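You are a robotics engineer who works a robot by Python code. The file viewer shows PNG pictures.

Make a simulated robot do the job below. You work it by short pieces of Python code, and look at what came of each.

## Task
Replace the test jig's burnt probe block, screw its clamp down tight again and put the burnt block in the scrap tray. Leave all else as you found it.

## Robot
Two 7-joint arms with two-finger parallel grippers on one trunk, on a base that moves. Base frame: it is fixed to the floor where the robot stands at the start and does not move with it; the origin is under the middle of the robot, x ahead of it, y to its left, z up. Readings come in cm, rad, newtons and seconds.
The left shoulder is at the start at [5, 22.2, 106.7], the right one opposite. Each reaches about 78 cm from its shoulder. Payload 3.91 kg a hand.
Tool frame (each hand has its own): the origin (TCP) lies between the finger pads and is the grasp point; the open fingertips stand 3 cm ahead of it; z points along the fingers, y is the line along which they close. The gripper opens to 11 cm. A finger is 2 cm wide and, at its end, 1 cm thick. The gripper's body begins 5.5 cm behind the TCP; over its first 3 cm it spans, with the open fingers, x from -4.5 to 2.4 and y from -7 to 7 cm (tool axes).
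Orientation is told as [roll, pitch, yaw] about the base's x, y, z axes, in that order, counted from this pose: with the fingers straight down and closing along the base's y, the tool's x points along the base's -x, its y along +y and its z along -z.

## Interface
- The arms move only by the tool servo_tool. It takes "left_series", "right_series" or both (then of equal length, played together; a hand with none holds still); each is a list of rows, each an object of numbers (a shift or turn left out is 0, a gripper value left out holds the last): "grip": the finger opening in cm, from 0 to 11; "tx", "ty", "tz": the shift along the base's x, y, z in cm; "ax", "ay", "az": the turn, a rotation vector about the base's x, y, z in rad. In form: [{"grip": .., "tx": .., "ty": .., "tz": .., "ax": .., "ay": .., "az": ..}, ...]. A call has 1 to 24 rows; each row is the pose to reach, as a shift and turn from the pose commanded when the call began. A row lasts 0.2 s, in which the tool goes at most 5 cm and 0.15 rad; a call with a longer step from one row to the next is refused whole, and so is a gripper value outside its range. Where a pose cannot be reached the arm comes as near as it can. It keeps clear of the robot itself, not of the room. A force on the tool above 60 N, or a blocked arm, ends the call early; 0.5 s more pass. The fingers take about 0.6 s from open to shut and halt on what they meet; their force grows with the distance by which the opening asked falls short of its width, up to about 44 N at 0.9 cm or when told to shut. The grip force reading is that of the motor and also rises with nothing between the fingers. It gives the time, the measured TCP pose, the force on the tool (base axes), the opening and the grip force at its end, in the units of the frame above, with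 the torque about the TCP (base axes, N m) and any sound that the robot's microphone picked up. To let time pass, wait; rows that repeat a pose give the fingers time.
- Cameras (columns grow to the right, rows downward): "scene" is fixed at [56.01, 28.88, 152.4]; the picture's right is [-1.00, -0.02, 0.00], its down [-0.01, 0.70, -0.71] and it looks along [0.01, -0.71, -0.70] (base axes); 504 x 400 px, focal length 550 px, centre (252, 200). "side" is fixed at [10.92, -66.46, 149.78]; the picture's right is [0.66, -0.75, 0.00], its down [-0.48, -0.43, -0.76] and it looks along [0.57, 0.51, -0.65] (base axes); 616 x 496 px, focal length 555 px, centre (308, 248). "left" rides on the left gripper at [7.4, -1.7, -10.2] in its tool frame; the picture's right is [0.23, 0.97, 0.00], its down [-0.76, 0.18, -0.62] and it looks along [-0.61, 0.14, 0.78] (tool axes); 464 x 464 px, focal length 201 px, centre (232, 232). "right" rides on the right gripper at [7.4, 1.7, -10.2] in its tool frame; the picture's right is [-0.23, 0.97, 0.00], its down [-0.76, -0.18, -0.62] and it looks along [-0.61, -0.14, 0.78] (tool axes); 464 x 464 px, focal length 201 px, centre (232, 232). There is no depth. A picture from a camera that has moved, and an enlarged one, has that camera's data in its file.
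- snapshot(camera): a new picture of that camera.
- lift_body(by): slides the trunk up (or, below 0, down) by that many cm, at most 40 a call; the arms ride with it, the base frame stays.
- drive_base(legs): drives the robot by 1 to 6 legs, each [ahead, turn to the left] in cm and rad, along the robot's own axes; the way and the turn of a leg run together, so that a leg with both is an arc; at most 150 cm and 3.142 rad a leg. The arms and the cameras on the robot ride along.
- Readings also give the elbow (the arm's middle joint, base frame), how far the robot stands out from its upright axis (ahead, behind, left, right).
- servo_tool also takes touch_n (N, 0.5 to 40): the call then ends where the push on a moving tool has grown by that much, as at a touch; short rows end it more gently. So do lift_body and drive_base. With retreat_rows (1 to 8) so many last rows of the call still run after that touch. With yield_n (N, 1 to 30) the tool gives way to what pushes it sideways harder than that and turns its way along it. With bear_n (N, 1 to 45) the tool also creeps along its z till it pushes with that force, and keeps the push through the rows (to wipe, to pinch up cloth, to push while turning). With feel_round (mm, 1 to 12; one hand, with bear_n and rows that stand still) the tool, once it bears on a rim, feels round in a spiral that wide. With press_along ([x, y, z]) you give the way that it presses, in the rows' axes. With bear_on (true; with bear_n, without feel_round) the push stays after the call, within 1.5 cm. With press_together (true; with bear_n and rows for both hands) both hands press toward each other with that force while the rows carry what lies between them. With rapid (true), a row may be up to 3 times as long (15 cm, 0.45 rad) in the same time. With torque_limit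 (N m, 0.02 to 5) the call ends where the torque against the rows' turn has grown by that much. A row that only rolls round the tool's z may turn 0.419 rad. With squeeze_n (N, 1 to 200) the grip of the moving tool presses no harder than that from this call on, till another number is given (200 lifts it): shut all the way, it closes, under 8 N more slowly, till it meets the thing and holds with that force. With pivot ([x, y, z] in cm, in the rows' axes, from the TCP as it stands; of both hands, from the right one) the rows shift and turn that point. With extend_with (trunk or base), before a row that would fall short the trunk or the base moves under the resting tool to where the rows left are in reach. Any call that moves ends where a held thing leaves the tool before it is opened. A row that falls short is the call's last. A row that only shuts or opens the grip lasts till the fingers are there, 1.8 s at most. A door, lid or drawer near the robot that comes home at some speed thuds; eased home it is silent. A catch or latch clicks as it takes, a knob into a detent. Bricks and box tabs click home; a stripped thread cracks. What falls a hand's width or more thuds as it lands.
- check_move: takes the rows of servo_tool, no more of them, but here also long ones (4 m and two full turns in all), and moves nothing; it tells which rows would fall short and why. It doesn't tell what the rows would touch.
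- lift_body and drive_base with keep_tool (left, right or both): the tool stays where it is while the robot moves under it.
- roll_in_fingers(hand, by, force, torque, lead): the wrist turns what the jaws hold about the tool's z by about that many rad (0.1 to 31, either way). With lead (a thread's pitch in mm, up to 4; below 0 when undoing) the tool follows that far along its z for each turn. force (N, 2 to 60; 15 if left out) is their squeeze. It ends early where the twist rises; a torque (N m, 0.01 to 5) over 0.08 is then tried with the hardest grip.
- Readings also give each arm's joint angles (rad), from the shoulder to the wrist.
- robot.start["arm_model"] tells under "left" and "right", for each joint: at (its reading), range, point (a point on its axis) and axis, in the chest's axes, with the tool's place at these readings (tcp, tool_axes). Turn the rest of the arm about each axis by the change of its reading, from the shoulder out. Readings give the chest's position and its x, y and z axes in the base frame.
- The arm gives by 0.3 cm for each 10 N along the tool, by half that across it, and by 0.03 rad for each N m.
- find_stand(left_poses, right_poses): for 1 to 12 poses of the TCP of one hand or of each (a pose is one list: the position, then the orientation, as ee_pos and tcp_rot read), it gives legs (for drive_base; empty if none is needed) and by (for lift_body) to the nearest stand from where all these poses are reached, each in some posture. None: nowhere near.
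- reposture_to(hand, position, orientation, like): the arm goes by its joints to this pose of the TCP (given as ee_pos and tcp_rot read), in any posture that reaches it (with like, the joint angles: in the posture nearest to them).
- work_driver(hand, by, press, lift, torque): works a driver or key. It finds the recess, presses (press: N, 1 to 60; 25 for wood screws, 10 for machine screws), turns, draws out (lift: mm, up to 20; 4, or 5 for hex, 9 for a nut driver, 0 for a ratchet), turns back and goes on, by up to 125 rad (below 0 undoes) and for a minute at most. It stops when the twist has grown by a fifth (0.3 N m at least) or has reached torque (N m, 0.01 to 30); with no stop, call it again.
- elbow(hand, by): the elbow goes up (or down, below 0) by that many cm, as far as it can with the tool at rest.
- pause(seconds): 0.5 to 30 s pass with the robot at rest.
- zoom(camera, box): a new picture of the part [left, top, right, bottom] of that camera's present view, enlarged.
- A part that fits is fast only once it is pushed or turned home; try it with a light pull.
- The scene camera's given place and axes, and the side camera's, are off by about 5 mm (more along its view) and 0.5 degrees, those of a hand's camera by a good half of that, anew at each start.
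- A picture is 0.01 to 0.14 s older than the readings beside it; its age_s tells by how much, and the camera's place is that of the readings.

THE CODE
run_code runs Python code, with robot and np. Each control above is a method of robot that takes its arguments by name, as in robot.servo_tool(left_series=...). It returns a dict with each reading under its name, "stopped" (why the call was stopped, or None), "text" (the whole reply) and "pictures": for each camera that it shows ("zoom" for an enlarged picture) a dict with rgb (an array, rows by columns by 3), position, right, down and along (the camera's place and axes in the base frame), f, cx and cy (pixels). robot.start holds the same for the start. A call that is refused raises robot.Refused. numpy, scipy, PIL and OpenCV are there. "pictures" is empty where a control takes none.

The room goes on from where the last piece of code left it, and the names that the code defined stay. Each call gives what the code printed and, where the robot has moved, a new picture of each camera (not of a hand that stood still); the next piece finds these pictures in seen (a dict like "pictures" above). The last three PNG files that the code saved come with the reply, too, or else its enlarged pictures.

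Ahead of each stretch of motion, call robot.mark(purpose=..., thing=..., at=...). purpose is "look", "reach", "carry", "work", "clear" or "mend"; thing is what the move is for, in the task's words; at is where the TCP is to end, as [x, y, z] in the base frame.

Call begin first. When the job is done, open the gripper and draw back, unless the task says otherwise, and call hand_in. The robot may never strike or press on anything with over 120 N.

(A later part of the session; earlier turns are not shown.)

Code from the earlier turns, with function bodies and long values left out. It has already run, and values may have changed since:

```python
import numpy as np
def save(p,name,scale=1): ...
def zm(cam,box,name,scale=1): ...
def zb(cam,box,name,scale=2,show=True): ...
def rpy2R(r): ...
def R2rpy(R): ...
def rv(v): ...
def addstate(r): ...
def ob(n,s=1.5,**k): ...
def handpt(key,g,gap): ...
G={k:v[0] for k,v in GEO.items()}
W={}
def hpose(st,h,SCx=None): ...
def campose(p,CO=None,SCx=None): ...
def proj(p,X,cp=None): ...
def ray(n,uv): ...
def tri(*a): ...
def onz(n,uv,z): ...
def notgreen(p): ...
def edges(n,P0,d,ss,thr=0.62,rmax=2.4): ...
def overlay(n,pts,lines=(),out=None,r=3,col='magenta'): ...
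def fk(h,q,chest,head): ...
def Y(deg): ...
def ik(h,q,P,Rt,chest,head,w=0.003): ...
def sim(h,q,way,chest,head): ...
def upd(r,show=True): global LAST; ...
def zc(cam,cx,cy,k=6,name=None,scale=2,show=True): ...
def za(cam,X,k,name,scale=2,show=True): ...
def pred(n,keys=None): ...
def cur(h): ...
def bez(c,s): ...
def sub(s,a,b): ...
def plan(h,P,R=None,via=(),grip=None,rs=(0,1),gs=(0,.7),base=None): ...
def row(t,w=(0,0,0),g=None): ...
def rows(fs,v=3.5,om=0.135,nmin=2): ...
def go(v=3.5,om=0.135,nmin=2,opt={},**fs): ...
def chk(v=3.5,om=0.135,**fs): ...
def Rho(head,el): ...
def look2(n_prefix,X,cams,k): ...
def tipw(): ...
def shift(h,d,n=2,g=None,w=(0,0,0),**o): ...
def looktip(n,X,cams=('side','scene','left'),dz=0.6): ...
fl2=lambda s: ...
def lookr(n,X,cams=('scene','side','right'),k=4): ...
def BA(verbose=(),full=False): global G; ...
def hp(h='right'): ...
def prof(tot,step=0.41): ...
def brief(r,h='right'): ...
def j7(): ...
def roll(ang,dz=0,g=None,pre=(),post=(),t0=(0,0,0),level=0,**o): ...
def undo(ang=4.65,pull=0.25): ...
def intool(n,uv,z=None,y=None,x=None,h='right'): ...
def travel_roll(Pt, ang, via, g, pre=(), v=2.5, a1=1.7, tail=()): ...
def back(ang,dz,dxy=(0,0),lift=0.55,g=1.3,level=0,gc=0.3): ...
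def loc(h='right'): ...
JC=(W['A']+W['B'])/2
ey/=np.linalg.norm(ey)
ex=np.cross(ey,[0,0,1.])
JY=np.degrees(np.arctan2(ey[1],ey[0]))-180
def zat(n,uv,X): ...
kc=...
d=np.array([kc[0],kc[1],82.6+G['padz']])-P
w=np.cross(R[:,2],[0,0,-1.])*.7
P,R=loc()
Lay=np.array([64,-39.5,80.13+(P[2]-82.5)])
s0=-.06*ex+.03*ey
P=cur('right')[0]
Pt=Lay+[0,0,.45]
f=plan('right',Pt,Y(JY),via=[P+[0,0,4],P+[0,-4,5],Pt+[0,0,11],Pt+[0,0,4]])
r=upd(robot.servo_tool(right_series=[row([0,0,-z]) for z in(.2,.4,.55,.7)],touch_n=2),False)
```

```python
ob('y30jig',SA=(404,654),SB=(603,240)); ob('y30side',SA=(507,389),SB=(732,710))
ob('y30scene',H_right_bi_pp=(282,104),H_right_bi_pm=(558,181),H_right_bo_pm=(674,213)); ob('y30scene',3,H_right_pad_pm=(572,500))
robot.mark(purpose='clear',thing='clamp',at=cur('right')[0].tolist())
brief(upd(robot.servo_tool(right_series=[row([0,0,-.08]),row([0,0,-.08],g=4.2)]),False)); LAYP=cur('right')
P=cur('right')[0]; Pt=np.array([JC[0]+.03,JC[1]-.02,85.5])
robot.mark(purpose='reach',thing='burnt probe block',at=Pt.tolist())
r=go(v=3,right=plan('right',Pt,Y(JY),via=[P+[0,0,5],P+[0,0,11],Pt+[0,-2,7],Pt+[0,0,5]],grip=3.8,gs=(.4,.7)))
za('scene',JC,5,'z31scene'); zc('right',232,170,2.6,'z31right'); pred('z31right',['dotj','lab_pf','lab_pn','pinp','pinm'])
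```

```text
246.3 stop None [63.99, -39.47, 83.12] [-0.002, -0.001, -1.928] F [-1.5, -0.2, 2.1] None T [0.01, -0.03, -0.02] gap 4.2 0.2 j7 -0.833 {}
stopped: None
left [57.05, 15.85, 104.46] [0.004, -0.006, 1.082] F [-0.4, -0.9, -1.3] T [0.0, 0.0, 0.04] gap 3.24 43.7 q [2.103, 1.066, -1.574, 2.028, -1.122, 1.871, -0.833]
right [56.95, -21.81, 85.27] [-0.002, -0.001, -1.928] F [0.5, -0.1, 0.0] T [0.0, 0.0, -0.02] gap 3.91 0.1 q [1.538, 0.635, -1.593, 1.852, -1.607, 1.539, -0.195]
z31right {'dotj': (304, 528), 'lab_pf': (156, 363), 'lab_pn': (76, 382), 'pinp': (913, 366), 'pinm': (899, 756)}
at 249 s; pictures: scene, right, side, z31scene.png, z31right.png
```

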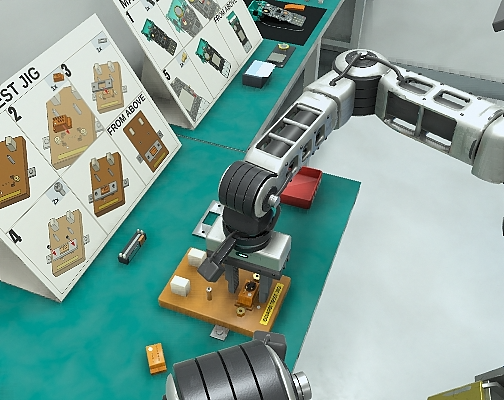

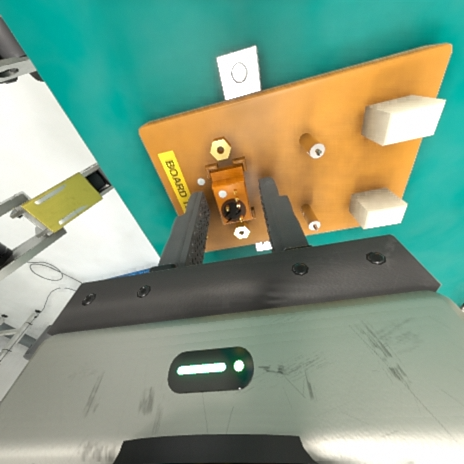

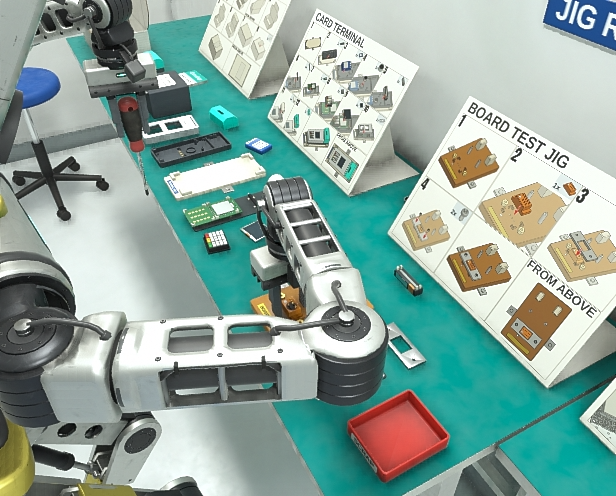

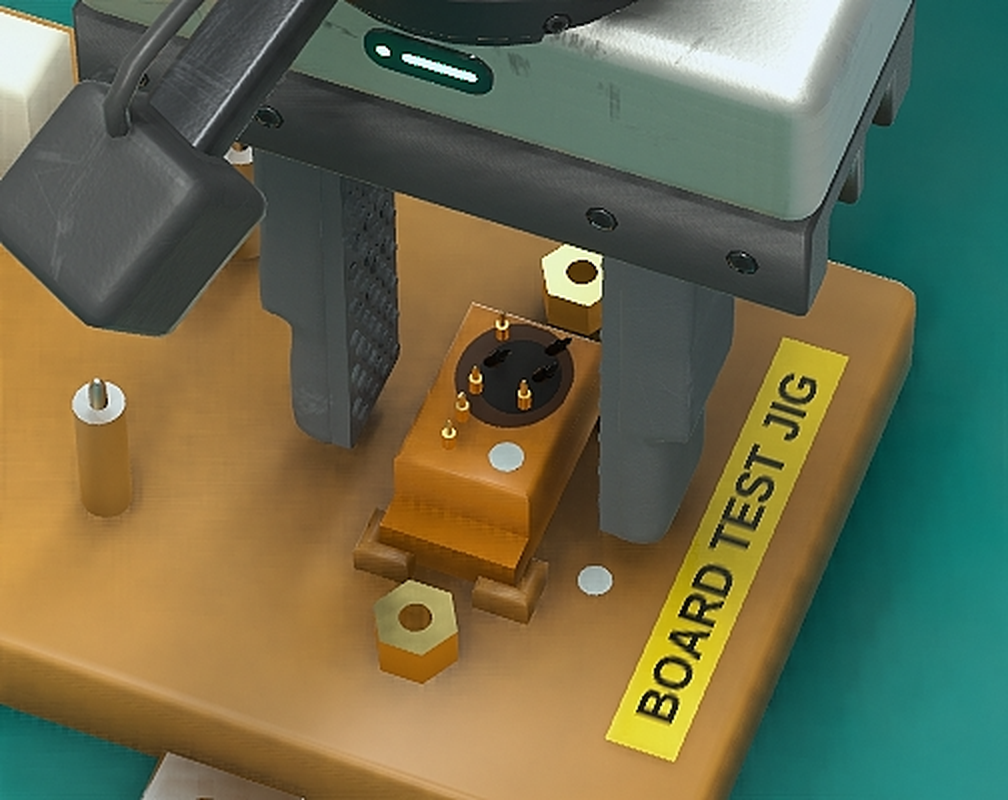

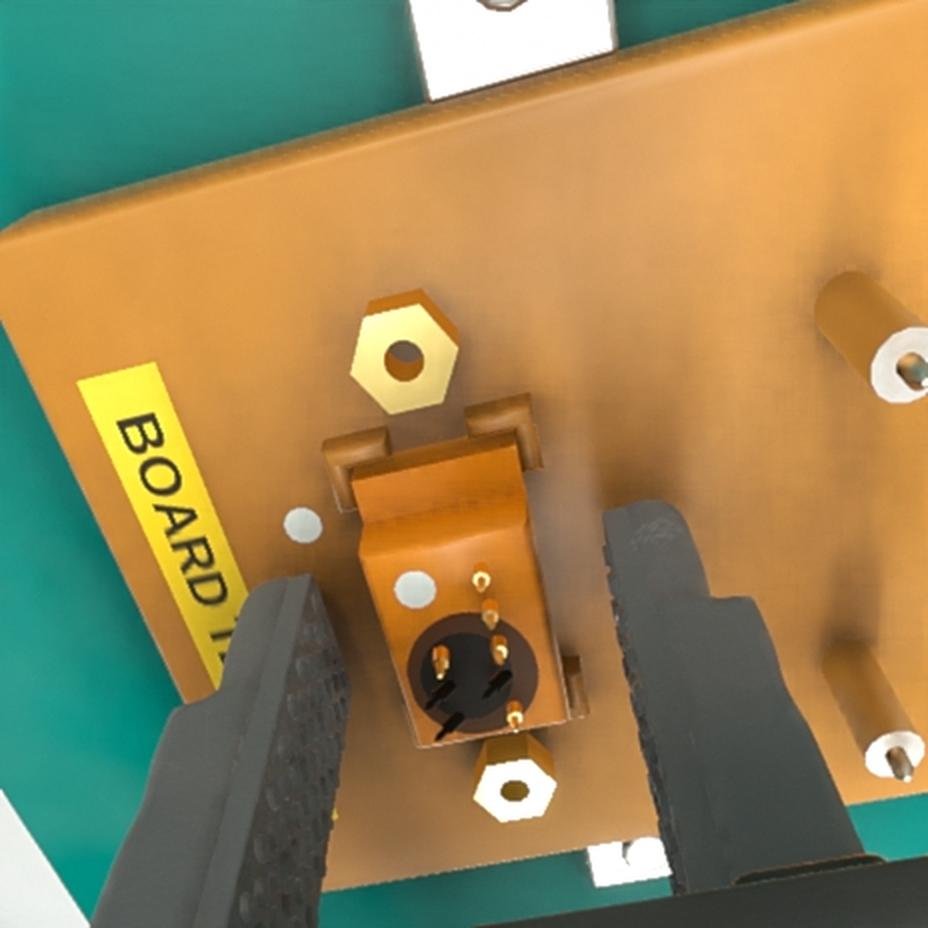

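```python
ob('z31right',2,dotj=(303,525),lab_pf=(155,362),lab_pn=(77,381),pinm=(895,755),SA=(404,360),SB=(515,791))
ob('z31scene',H_right_bi_pp=(267,117),H_right_bi_pm=(601,219),H_right_bo_pm=(742,262)); ob('z31scene',3,H_right_pad_pp=(352,447),H_right_pad_pm=(598,531))
r=upd(robot.servo_tool(right_series=[row([0,0,0],g=1.6)]),False); brief(r)
zc('right',232,170,2.6,'z32right',show=False); za('scene',JC,5,'z32scene',show=False)
TC=(W['t_pf']+W['t_pn']+W['t_mf']+W['t_mn'])/4; hgt=cur('right')[0][2]-81.7; Pt=np.array([TC[0],TC[1],80.35+hgt+.5]); print(Pt)
if 2.0<r['right_finger_gap']<2.35:
    robot.mark(purpose='carry',thing='burnt probe block to the scrap tray',at=(Pt-[0,0,.5]).tolist())
    r=upd(robot.servo_tool(right_series=[row([0,0,z]) for z in(.3,.8,1.3)],touch_n=8),False); brief(r)
    if not r['stopped']:
        P=cur('right')[0]
        r=go(v=3.5,right=plan('right',Pt,Y(JY),via=[P+[0,0,3],P+[0,-5,3],Pt+[0,0,8],Pt+[0,0,4]]))
        r=upd(robot.servo_tool(right_series=[row([0,0,-z]) for z in(.25,.45,.65,.8,.95)],touch_n=2),False); brief(r)
za('scene',TC,4,'z33scene'); za('scene',JC,6,'z33jig'); za('side',JC,6,'z33side')
```

```text
249.7 stop None [56.95, -21.79, 85.29] [-0.002, -0.001, -1.93] F [0.2, 0.3, 0.6] [-0.15, 0.2, 0.37] T [-0.02, 0.01, -0.01] gap 2.15 26.6 j7 -0.195 {}
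[ 49.987 -48.125  84.44 ]
250.8 stop None [57.1, -21.88, 86.46] [-0.002, -0.001, -1.93] F [-0.2, -1.4, -0.7] None T [0.01, -0.03, 0.0] gap 2.15 25.9 j7 -0.199 {}
stopped: None
left [57.05, 15.85, 104.46] [0.004, -0.006, 1.082] F [-0.9, -0.7, 0.1] T [0.02, 0.02, 0.02] gap 3.24 43.9 q [2.103, 1.068, -1.574, 2.03, -1.124, 1.869, -0.833]
right [49.96, -48.23, 84.48] [-0.002, -0.001, -1.928] F [-0.5, 0.8, -0.8] T [-0.03, -0.03, 0.0] gap 2.15 26.1 q [1.484, 1.335, -1.562, 1.812, -1.609, 1.504, -0.934]
254.7 stop stopped in row 4 (right hand): the force on the tool changed by as much as was asked; the commanded pose now lies on the row's line, as far along as the tool got [49.91, -48.21, 84.11] [-0.002, -0.001, -1.93] F [-0.6, 0.2, 0.4] None T [0.0, -0.03, 0.0] gap 2.15 26.0 j7 -0.932 {}
at 255 s; pictures: scene, right, side, z33scene.png, z33jig.png, z33side.png
```

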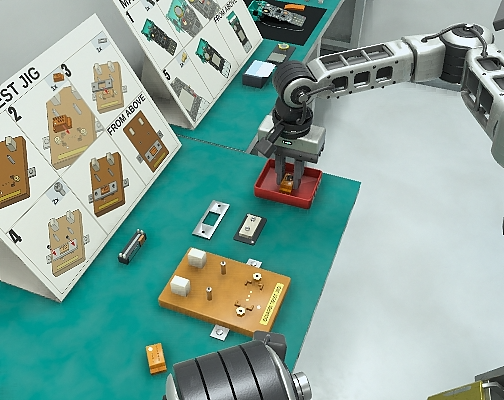

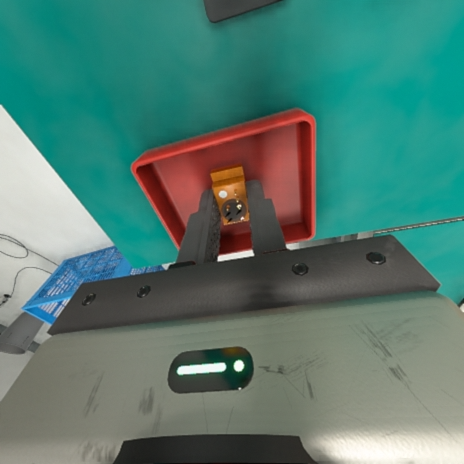

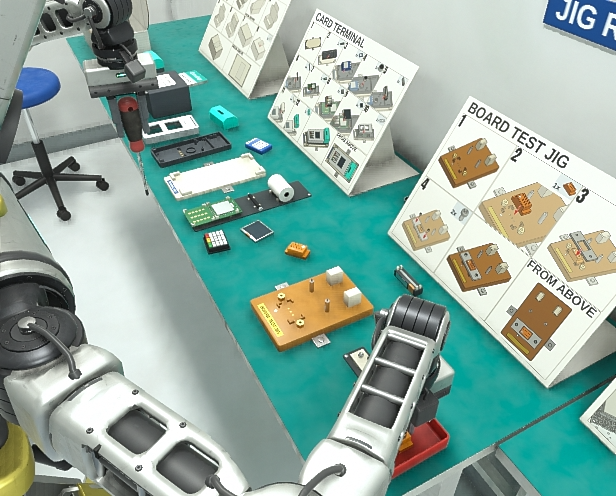

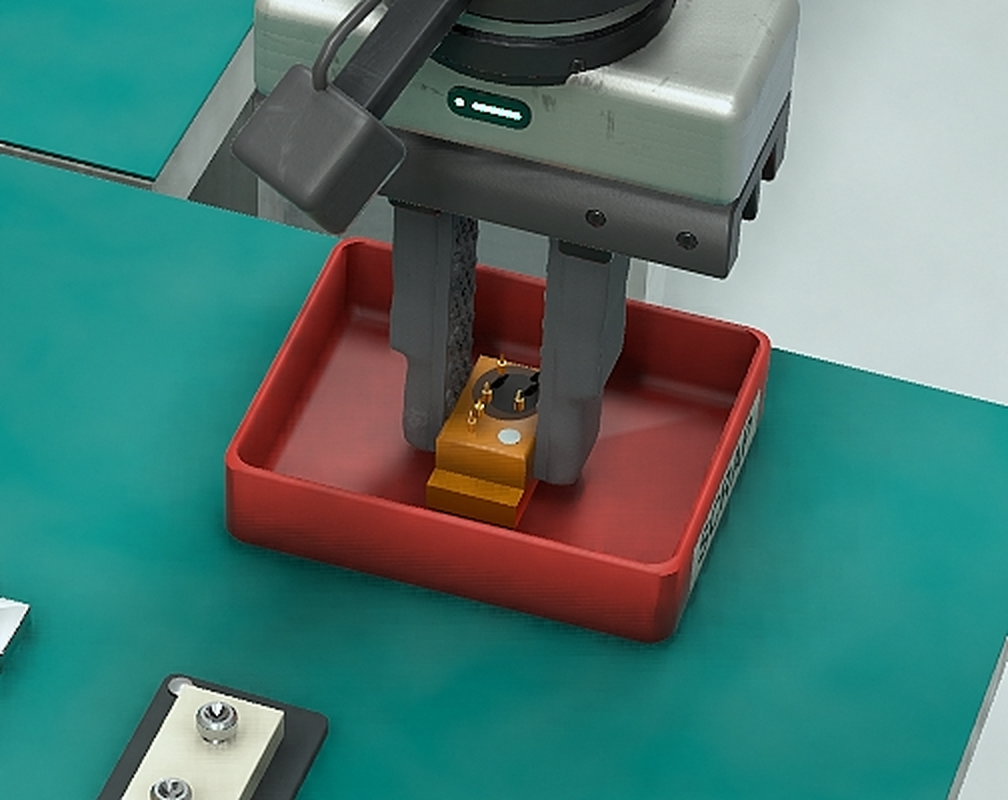

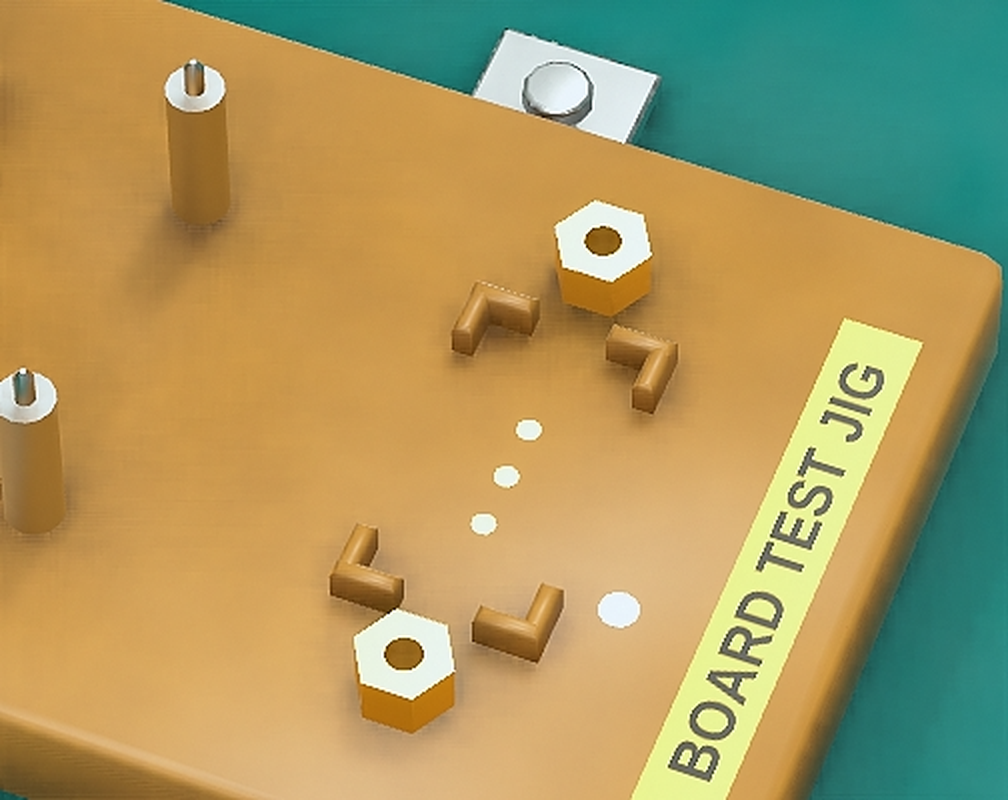

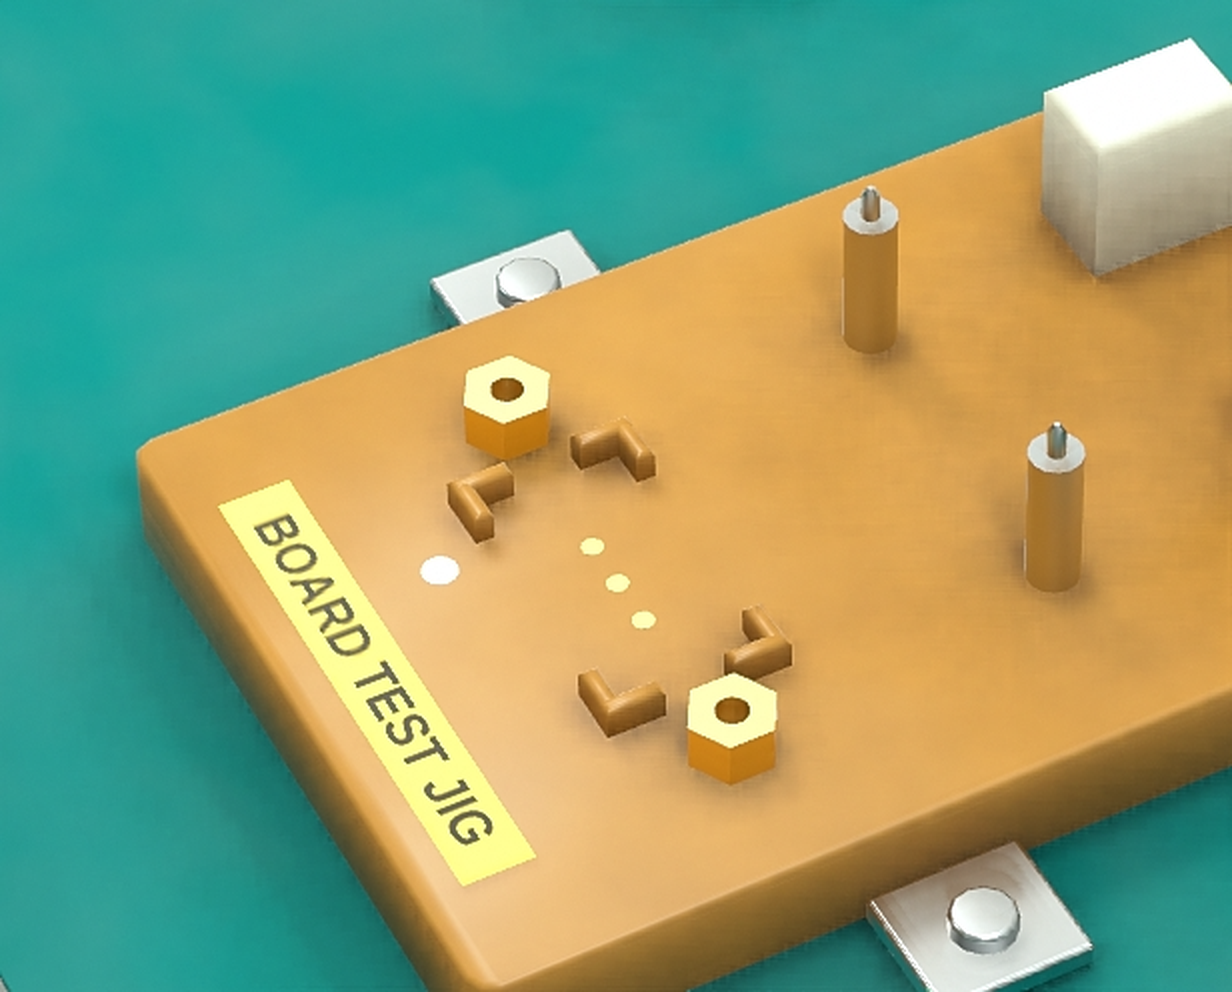

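```python
ob('z33jig',c1=(483,524),c2=(506,476),c3=(528,430)); ob('z33side',c1=(592,546),c2=(617,583),c3=(643,620))
BA(['SA','SB','c2','A','B','n_mf','n_mn','n_pf','n_pn','dotn','n_bot'])
NC=(W['n_mf']+W['n_mn']+W['n_pf']+W['n_pn'])/4; v=W['n_mf']+W['n_mn']-W['n_pf']-W['n_pn']; NY=np.degrees(np.arctan2(v[1],v[0]))-180; print(NC,NY)
P=cur('right')[0]; Pt=np.array([NC[0],NC[1],83.85])
f=plan('right',Pt,Y(NY),via=[P+[0,0,9],P+[0,0,12],Pt+[-3,-6,12],Pt+[0,0,9]],grip=4.0,rs=(.08,.95),gs=(.2,.5))
a=rows(dict(right=f),v=4,om=.145); t=robot.check_move(**a)['text']; print(len(a['right_series']),t)
print(np.array([P+f(s)[0]-[0,0,3] for s in np.linspace(0,1,11)]))
if 'every row' in t:
    robot.mark(purpose='clear',thing='burnt probe block',at=P.tolist())
    brief(upd(robot.servo_tool(right_series=[row([0,0,0],g=3.4)]),False))
    for q_ in a['right_series']: q_['grip']=max(3.4,q_['grip'])
    robot.mark(purpose='reach',thing='new probe block',at=Pt.tolist())
    r=upd(robot.servo_tool(**a))
    za('scene',NC,5,'a34scene'); za('side',NC,6,'a34side'); zc('right',232,190,4,'a34right'); pred('a34right')
```

```text
rms 0.45 [('w21right', 'pinp', array([0.6, 4.9]))]
SA [ 58.15  -18.549  82.426]
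SB [ 55.706 -25.113  82.433]
c2 [ 56.926 -21.831  81.675]
A [ 58.147 -18.566  83.404]
B [ 55.709 -25.106  83.4  ]
n_mf [ 71.595 -12.617  81.793]
n_mn [ 69.498 -13.28   81.85 ]
n_pf [70.583 -9.619 81.82 ]
n_pn [ 68.544 -10.255  81.85 ]
dotn [ 70.846 -12.212  81.879]
n_bot [68.358 -9.671 80.136]
[ 70.055 -11.443  81.828] -251.92678337573307
21 every row is in reach
[[ 49.91  -48.21   81.11 ]
 [ 50.058 -47.944  85.036]
 [ 50.923 -46.388  87.911]
 [ 52.798 -43.008  89.856]
 [ 55.614 -37.921  90.963]
 [ 59.045 -31.701  91.293]
 [ 62.623 -25.188  90.869]
 [ 65.844 -19.291  89.681]
 [ 68.274 -14.801  87.681]
 [ 69.664 -12.195  84.781]
 [ 70.055 -11.443  80.85 ]]
255.2 stop None [49.91, -48.2, 84.11] [-0.002, -0.001, -1.93] F [-0.3, 0.1, -0.1] [-0.39, 0.15, 0.07] T [0.03, -0.03, 0.0] gap 3.43 0.1 j7 -0.932 {}
stopped: None
left [57.05, 15.85, 104.46] [0.004, -0.006, 1.082] F [0.1, -0.2, -1.1] T [-0.01, 0.0, 0.03] gap 3.24 44.3 q [2.103, 1.068, -1.574, 2.03, -1.122, 1.869, -0.833]
right [70.09, -11.24, 83.93] [0.004, 0.005, 1.885] F [-0.4, -0.4, -0.7] T [-0.04, 0.01, 0.03] gap 4.03 0.0 q [1.511, 0.042, -1.588, 1.009, -1.614, 1.527, 2.026]
a34right {'dotn': (394, 461), 'n_bot': (623, 625), 'n_fl': (631, 664), 'n_mf': (308, 405), 'n_mn': (567, 354), 'n_pf': (405, 707), 'n_pn': (627, 669)}
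at 260 s; pictures: scene, right, side, a34scene.png, a34side.png, a34right.png
```

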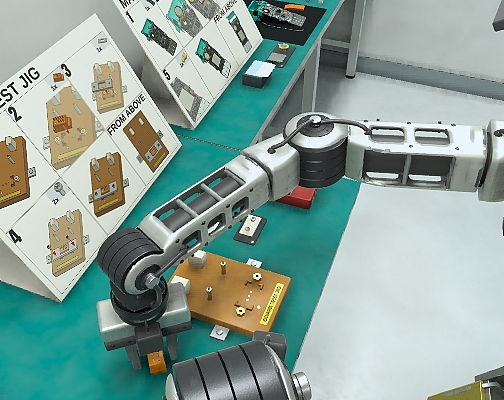

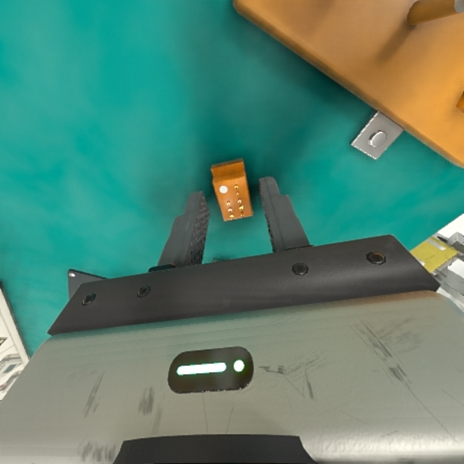

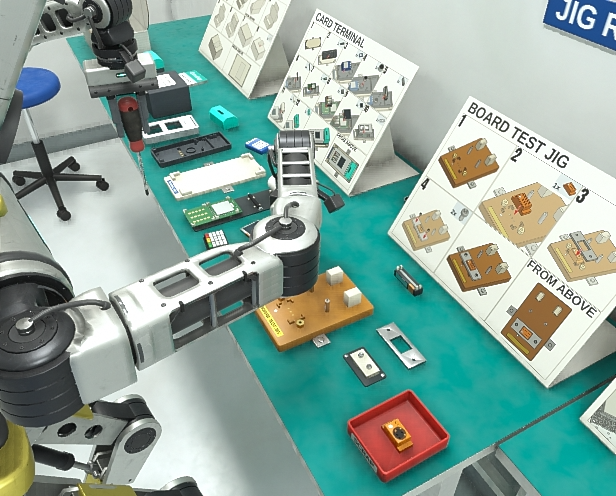

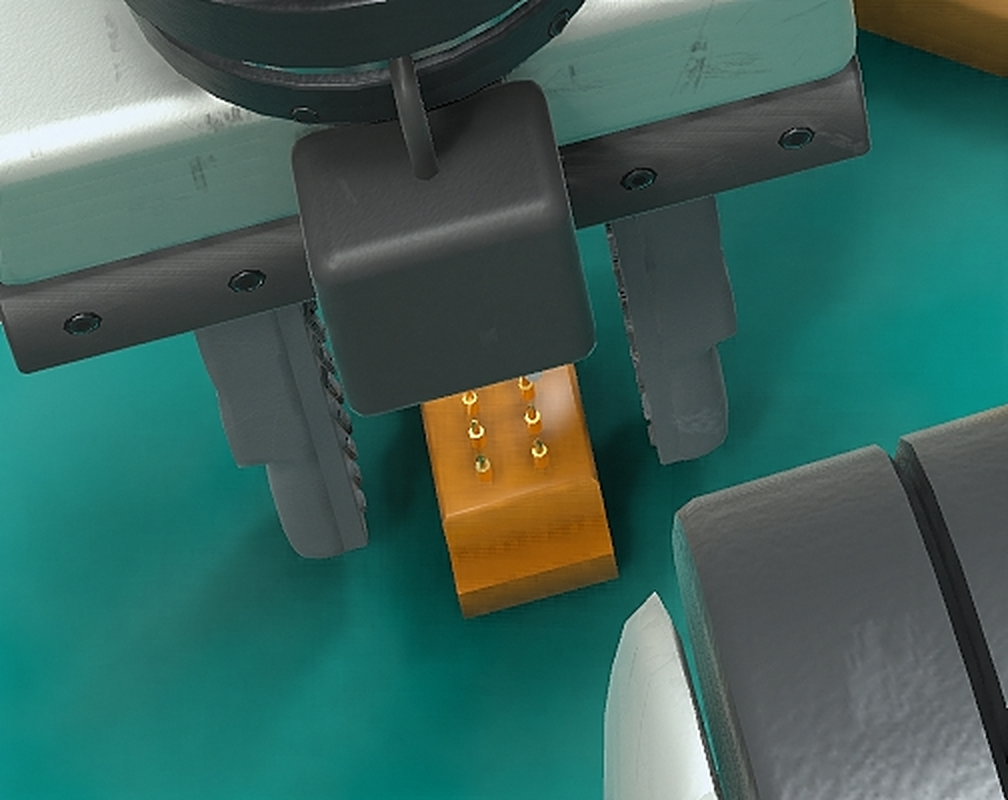

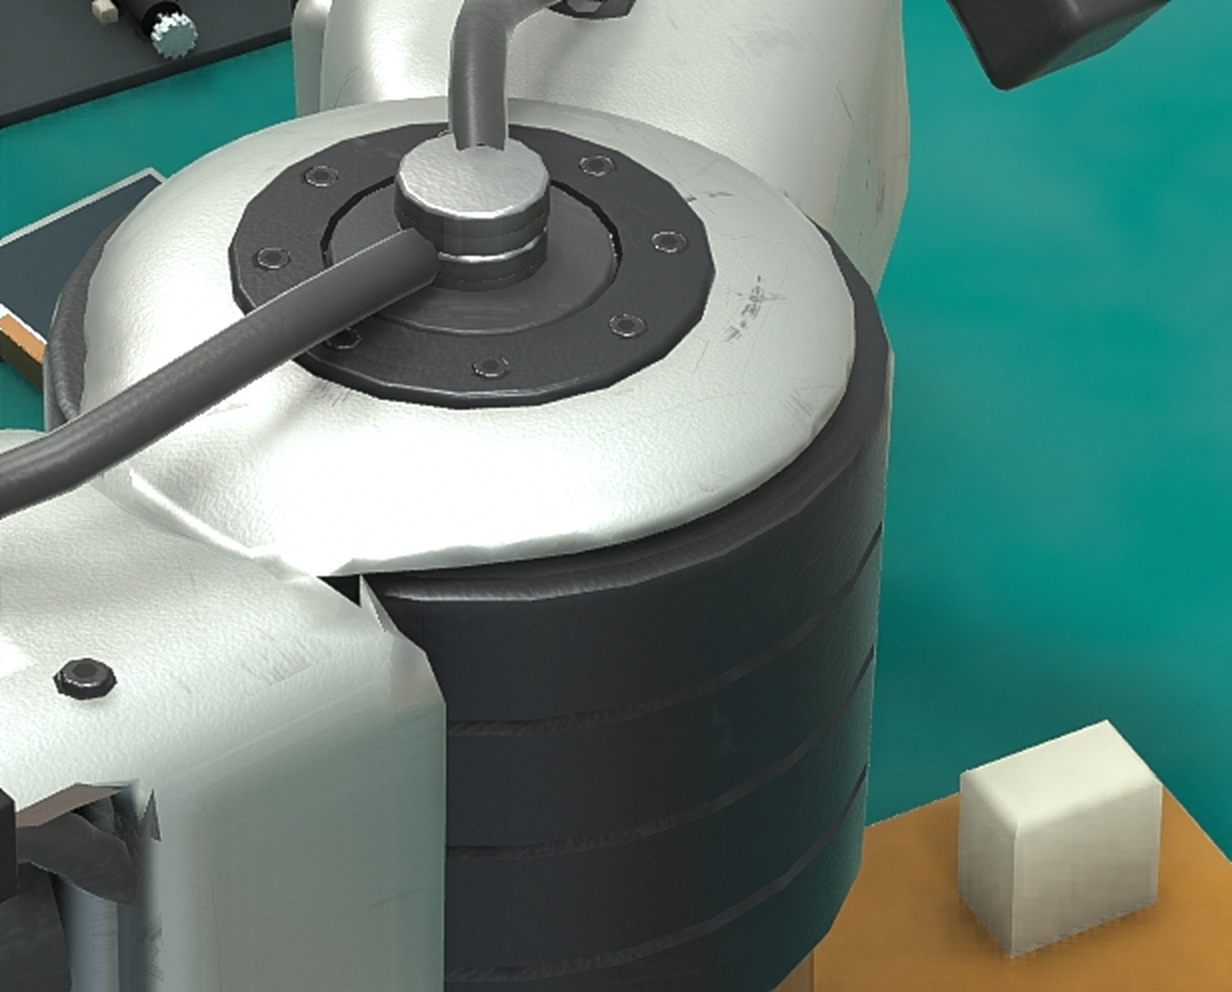

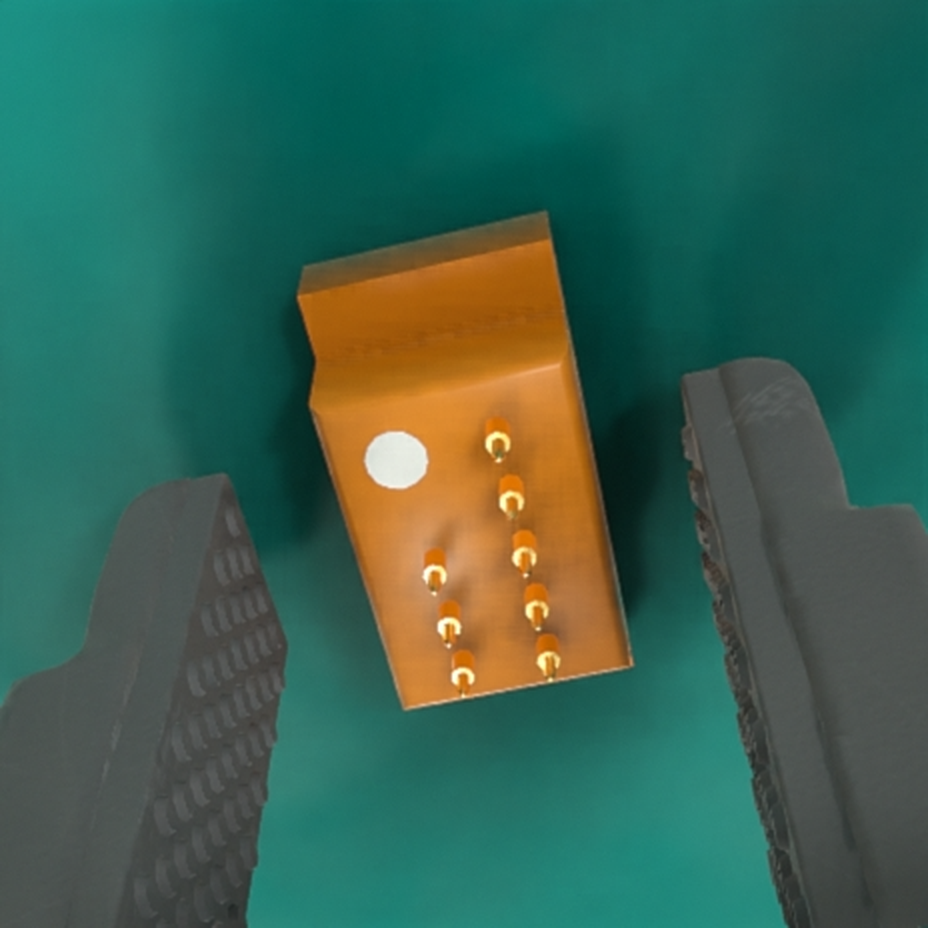

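```python
ob('a34right',2,dotn=(396,460)); ob('a34right',5,n_pf=(404,709),n_pn=(631,667),n_mf=(309,405))
ob('a34scene',H_right_bo_mm=(82,324),H_right_bi_mm=(246,281),H_right_bi_mp=(639,179),H_right_bo_mp=(796,138)); ob('a34scene',3,H_right_pad_mm=(367,545),H_right_pad_mp=(661,465))
P,R=loc(); print(P,R.T@(NC-P)); hgt=P[2]-80.13; off=R.T@(NC-P)
r=upd(robot.servo_tool(right_series=[row([0,0,0],g=1.65)]),False); brief(r)
zc('right',232,190,4,'a35right')
if 2.0<r['right_finger_gap']<2.35:
    P=cur('right')[0]; Pt=np.array([JC[0],JC[1],81.69+hgt+1.0])-ey*off[0]
    robot.mark(purpose='carry',thing='new probe block',at=(Pt-[0,0,1]).tolist())
    f=plan('right',Pt,Y(JY),via=[P+[0,0,8],P+[0,0,10],Pt+[2,4,7],Pt+[0,0,6]],rs=(.05,.9))
    print(np.array([P+f(s)[0]-[0,0,hgt] for s in np.linspace(0,1,11)]))
    r=go(om=.145,right=f)
    za('scene',JC,5,'a36scene'); zc('right',232,170,2.6,'a36right'); pred('a36right',['dotj','lab_pf','lab_pn','pinp','pinm','SA','SB'])
```

```text
loc [ 0.009  0.029 -0.035] res 0.7 sd [0.009 0.01  0.019]
[ 70.099 -11.211  83.895] [0.196 0.106 2.069]
260.4 stop None [70.08, -11.22, 83.92] [0.004, 0.005, 1.887] F [-0.2, 0.0, -0.3] [-0.03, -0.24, 0.01] T [-0.02, -0.01, 0.0] gap 2.12 21.2 j7 2.028 {}
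[[ 70.08  -11.22   80.155]
 [ 69.983 -11.28   83.589]
 [ 69.416 -11.641  86.023]
 [ 68.188 -12.452  87.633]
 [ 66.343 -13.727  88.563]
 [ 64.092 -15.37   88.922]
 [ 61.744 -17.209  88.778]
 [ 59.629 -19.024  88.148]
 [ 58.03  -20.575  86.998]
 [ 57.114 -21.636  85.231]
 [ 56.855 -22.02   82.69 ]]
stopped: None
left [57.05, 15.85, 104.46] [0.004, -0.006, 1.082] F [0.2, 0.0, -1.3] T [0.02, -0.02, -0.01] gap 3.24 43.5 q [2.107, 1.065, -1.573, 2.025, -1.119, 1.874, -0.833]
right [56.77, -22.16, 86.38] [-0.002, -0.003, -1.924] F [0.2, 0.2, 0.5] T [0.06, 0.02, 0.01] gap 2.12 21.5 q [1.525, 0.648, -1.539, 1.862, -1.604, 1.588, -0.201]
a36right {'dotj': (308, 469), 'lab_pf': (167, 305), 'lab_pn': (90, 323), 'pinp': (887, 301), 'pinm': (878, 688), 'SA': (407, 301), 'SB': (512, 733)}
at 265 s; pictures: scene, right, side, a35right.png, a36scene.png, a36right.png
```

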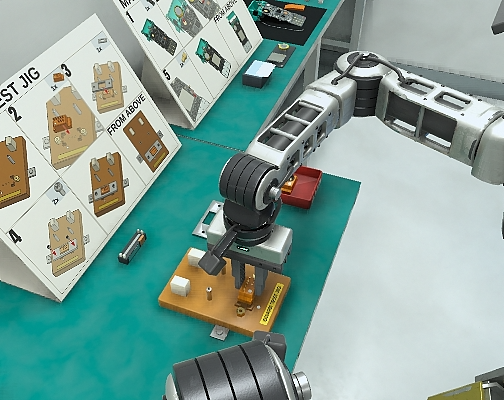

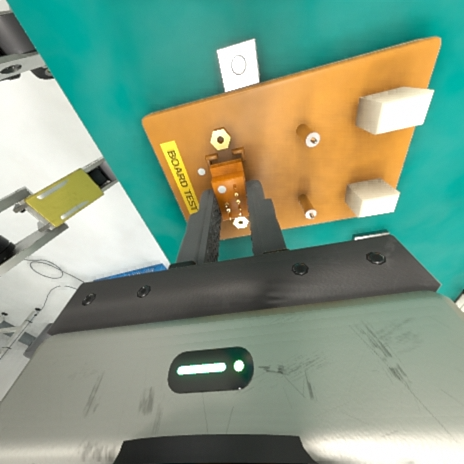

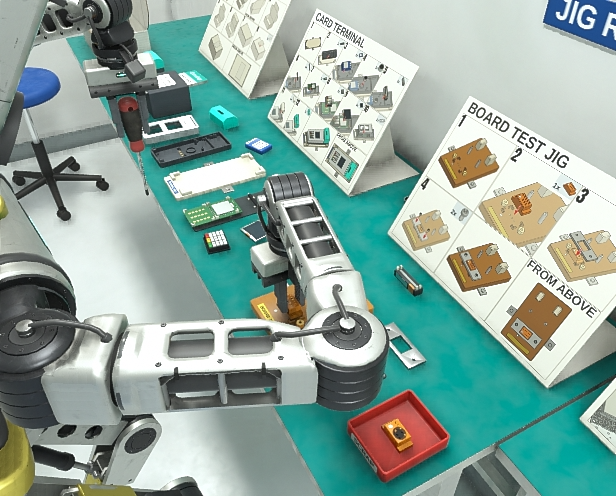

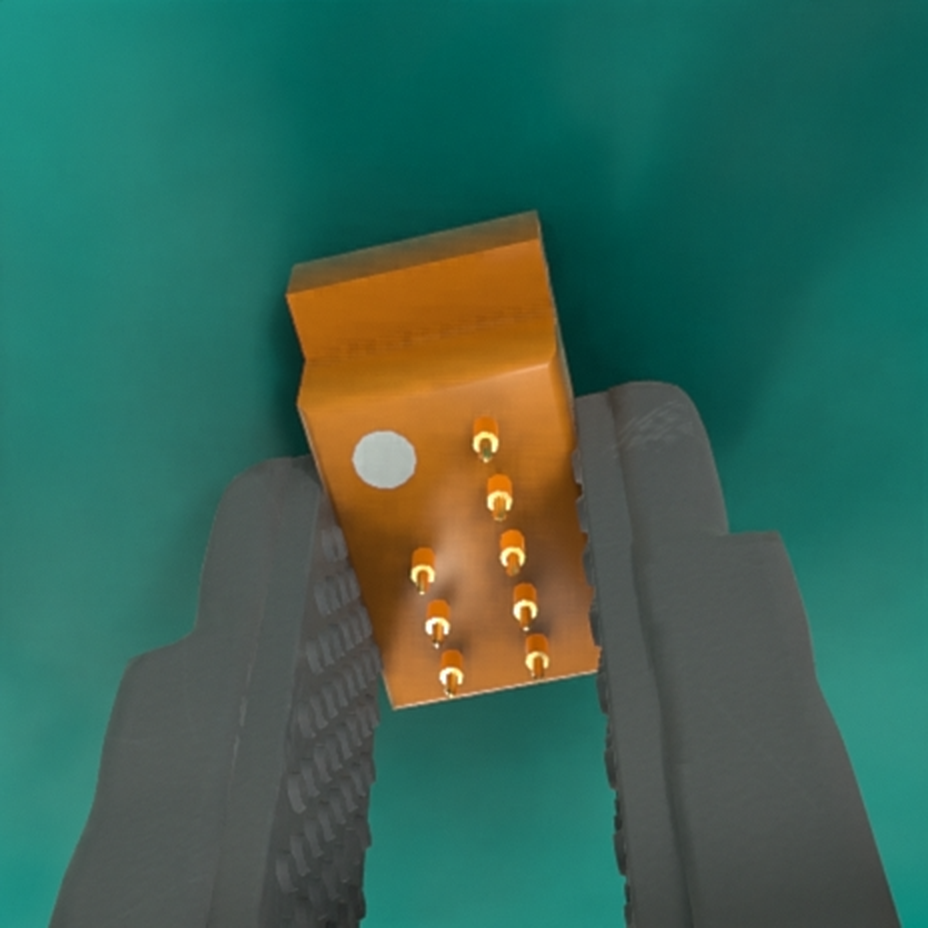

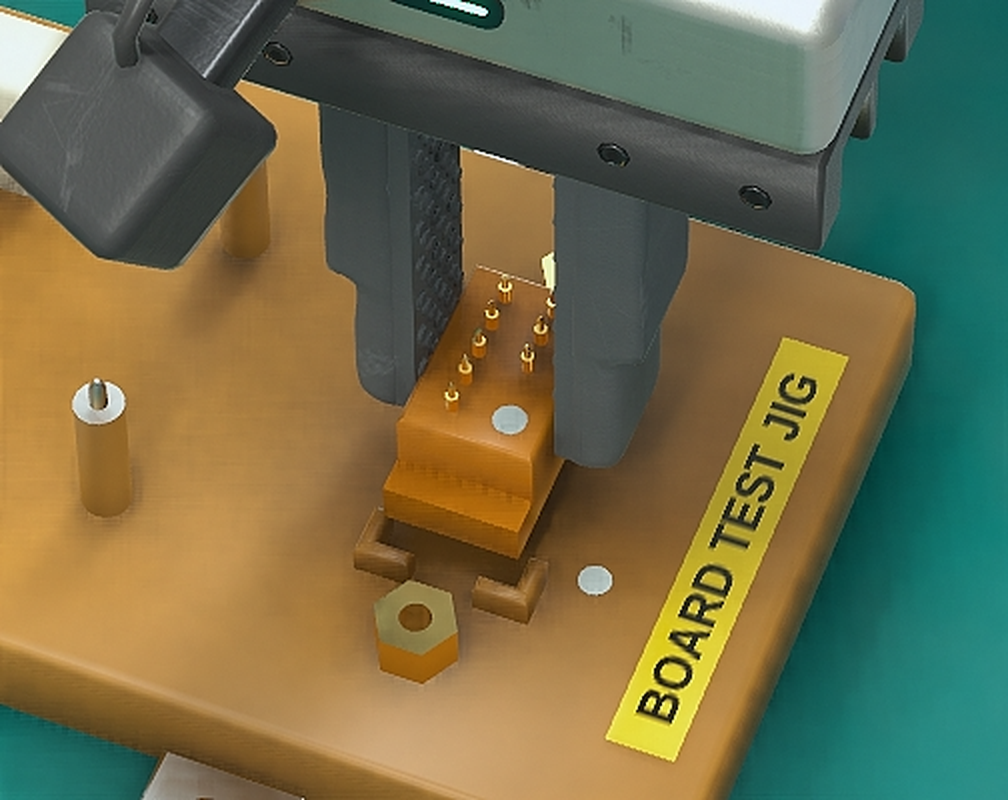

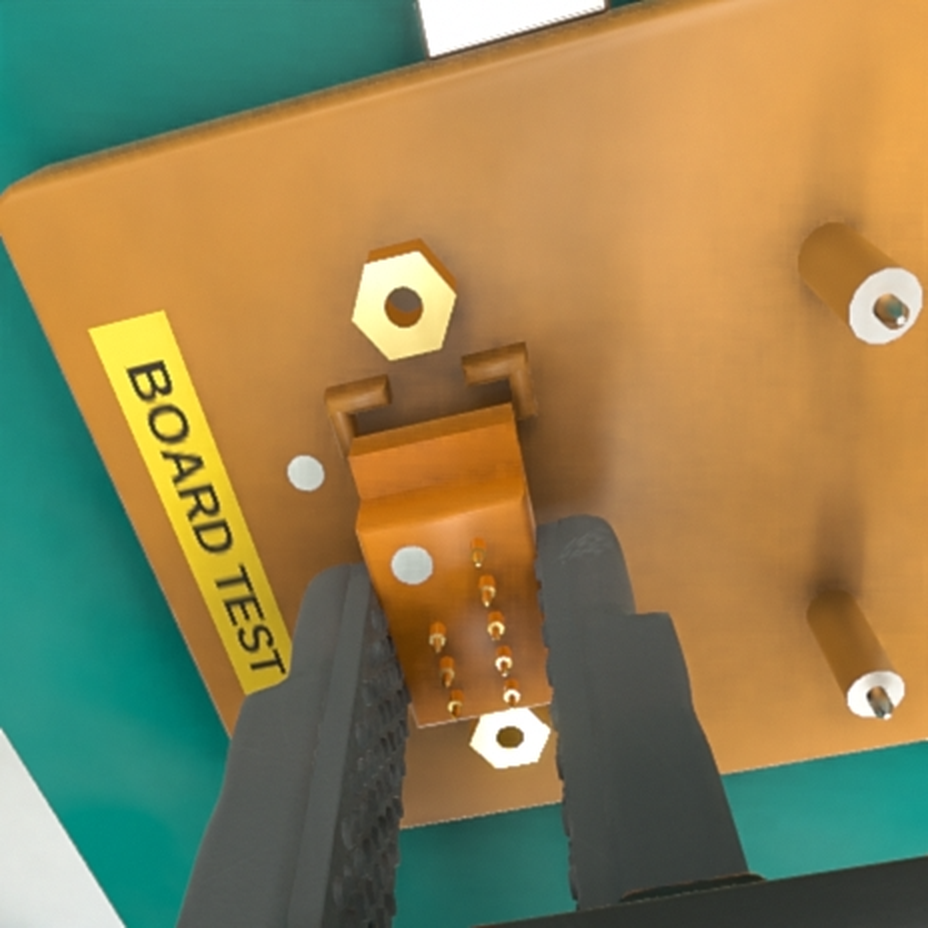

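```python
ob('a36right',2,dotj=(306,473),lab_pf=(163,310),lab_pn=(88,329),pinp=(886,305),pinm=(876,694),SA=(403,306),SB=(510,738))
ob('a36scene',H_right_bi_pp=(276,54),H_right_bi_pm=(613,155),H_right_bo_pm=(755,198)); ob('a36scene',3,H_right_pad_pm=(553,458))
P,R=loc()
b1,b2=intool('a35right',(293,266),z=hgt),intool('a35right',(537,209),z=hgt); print(b1,b2,intool('a36right',(353,437),z=hgt),intool('a36right',(511,402),z=hgt))
print('len',np.linalg.norm(onz('s_blk',(720,618),80.13)-onz('s_blk',(469,547),80.13)))
dt=intool('a36right',(411,565),z=hgt-1.75); X=P+R@dt; print('dot',dt,X,W['doto'],np.dot(W['doto']-X,ex),np.dot(W['doto']-X,ey),proj('a36scene',X))
bc=np.array([(b1[0]+b2[0])/2-2.2,0,hgt]); X=P+R@bc; print('centre',X,np.dot(W['c2']-X,ex),np.dot(W['c2']-X,ey),np.degrees(R2rpy(R)))
```

```text
loc [ 0.057  0.019 -0.068] res 1.0 sd [0.008 0.013 0.024]
[ 2.377 -1.105  3.765] [2.385 1.12  3.765] [ 2.405 -1.091  3.765] [2.387 1.112 3.765]
len 4.363183684568972
dot [ 1.209 -0.51   2.015] [ 56.759 -20.835  84.295] [ 56.805 -20.716  83.462] 0.001707955708666115 0.12709922231260873 [510.413 420.103]
centre [ 56.875 -21.979  82.547] -0.0038300731732998547 0.1561678713374201 [  -0.156   -0.187 -110.266]
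at 265 s; pictures: none, as the robot has not moved
```

```python
s0=.14*ey
r=upd(robot.servo_tool(right_series=[row(s0+[0,0,-z],[0,0,-.003]) for z in(.08,.25,.42,.6,.78,.95,1.1,1.2)],touch_n=4),False); brief(r)
za('scene',JC,5,'a37scene'); zc('right',232,170,2.6,'a37right'); pred('a37right',['dotj','lab_pf','lab_pn','pinp','pinm','SA','SB']); print(proj('a37scene',W['doto']))
```

```text
266.8 stop stopped in row 7 (right hand): the force on the tool changed by as much as was asked; the commanded pose now lies on the row's line, as far along as the tool got [56.78, -21.98, 85.7] [-0.001, -0.003, -1.926] F [0.3, -0.1, -0.2] None T [-0.01, -0.01, -0.01] gap 2.12 21.2 j7 -0.199 {}
a37right {'dotj': (309, 498), 'lab_pf': (163, 333), 'lab_pn': (85, 352), 'pinp': (910, 332), 'pinm': (896, 724), 'SA': (411, 330), 'SB': (519, 765)}
[507.32 459.33]
at 267 s; pictures: scene, right, side, a37scene.png, a37right.png
```

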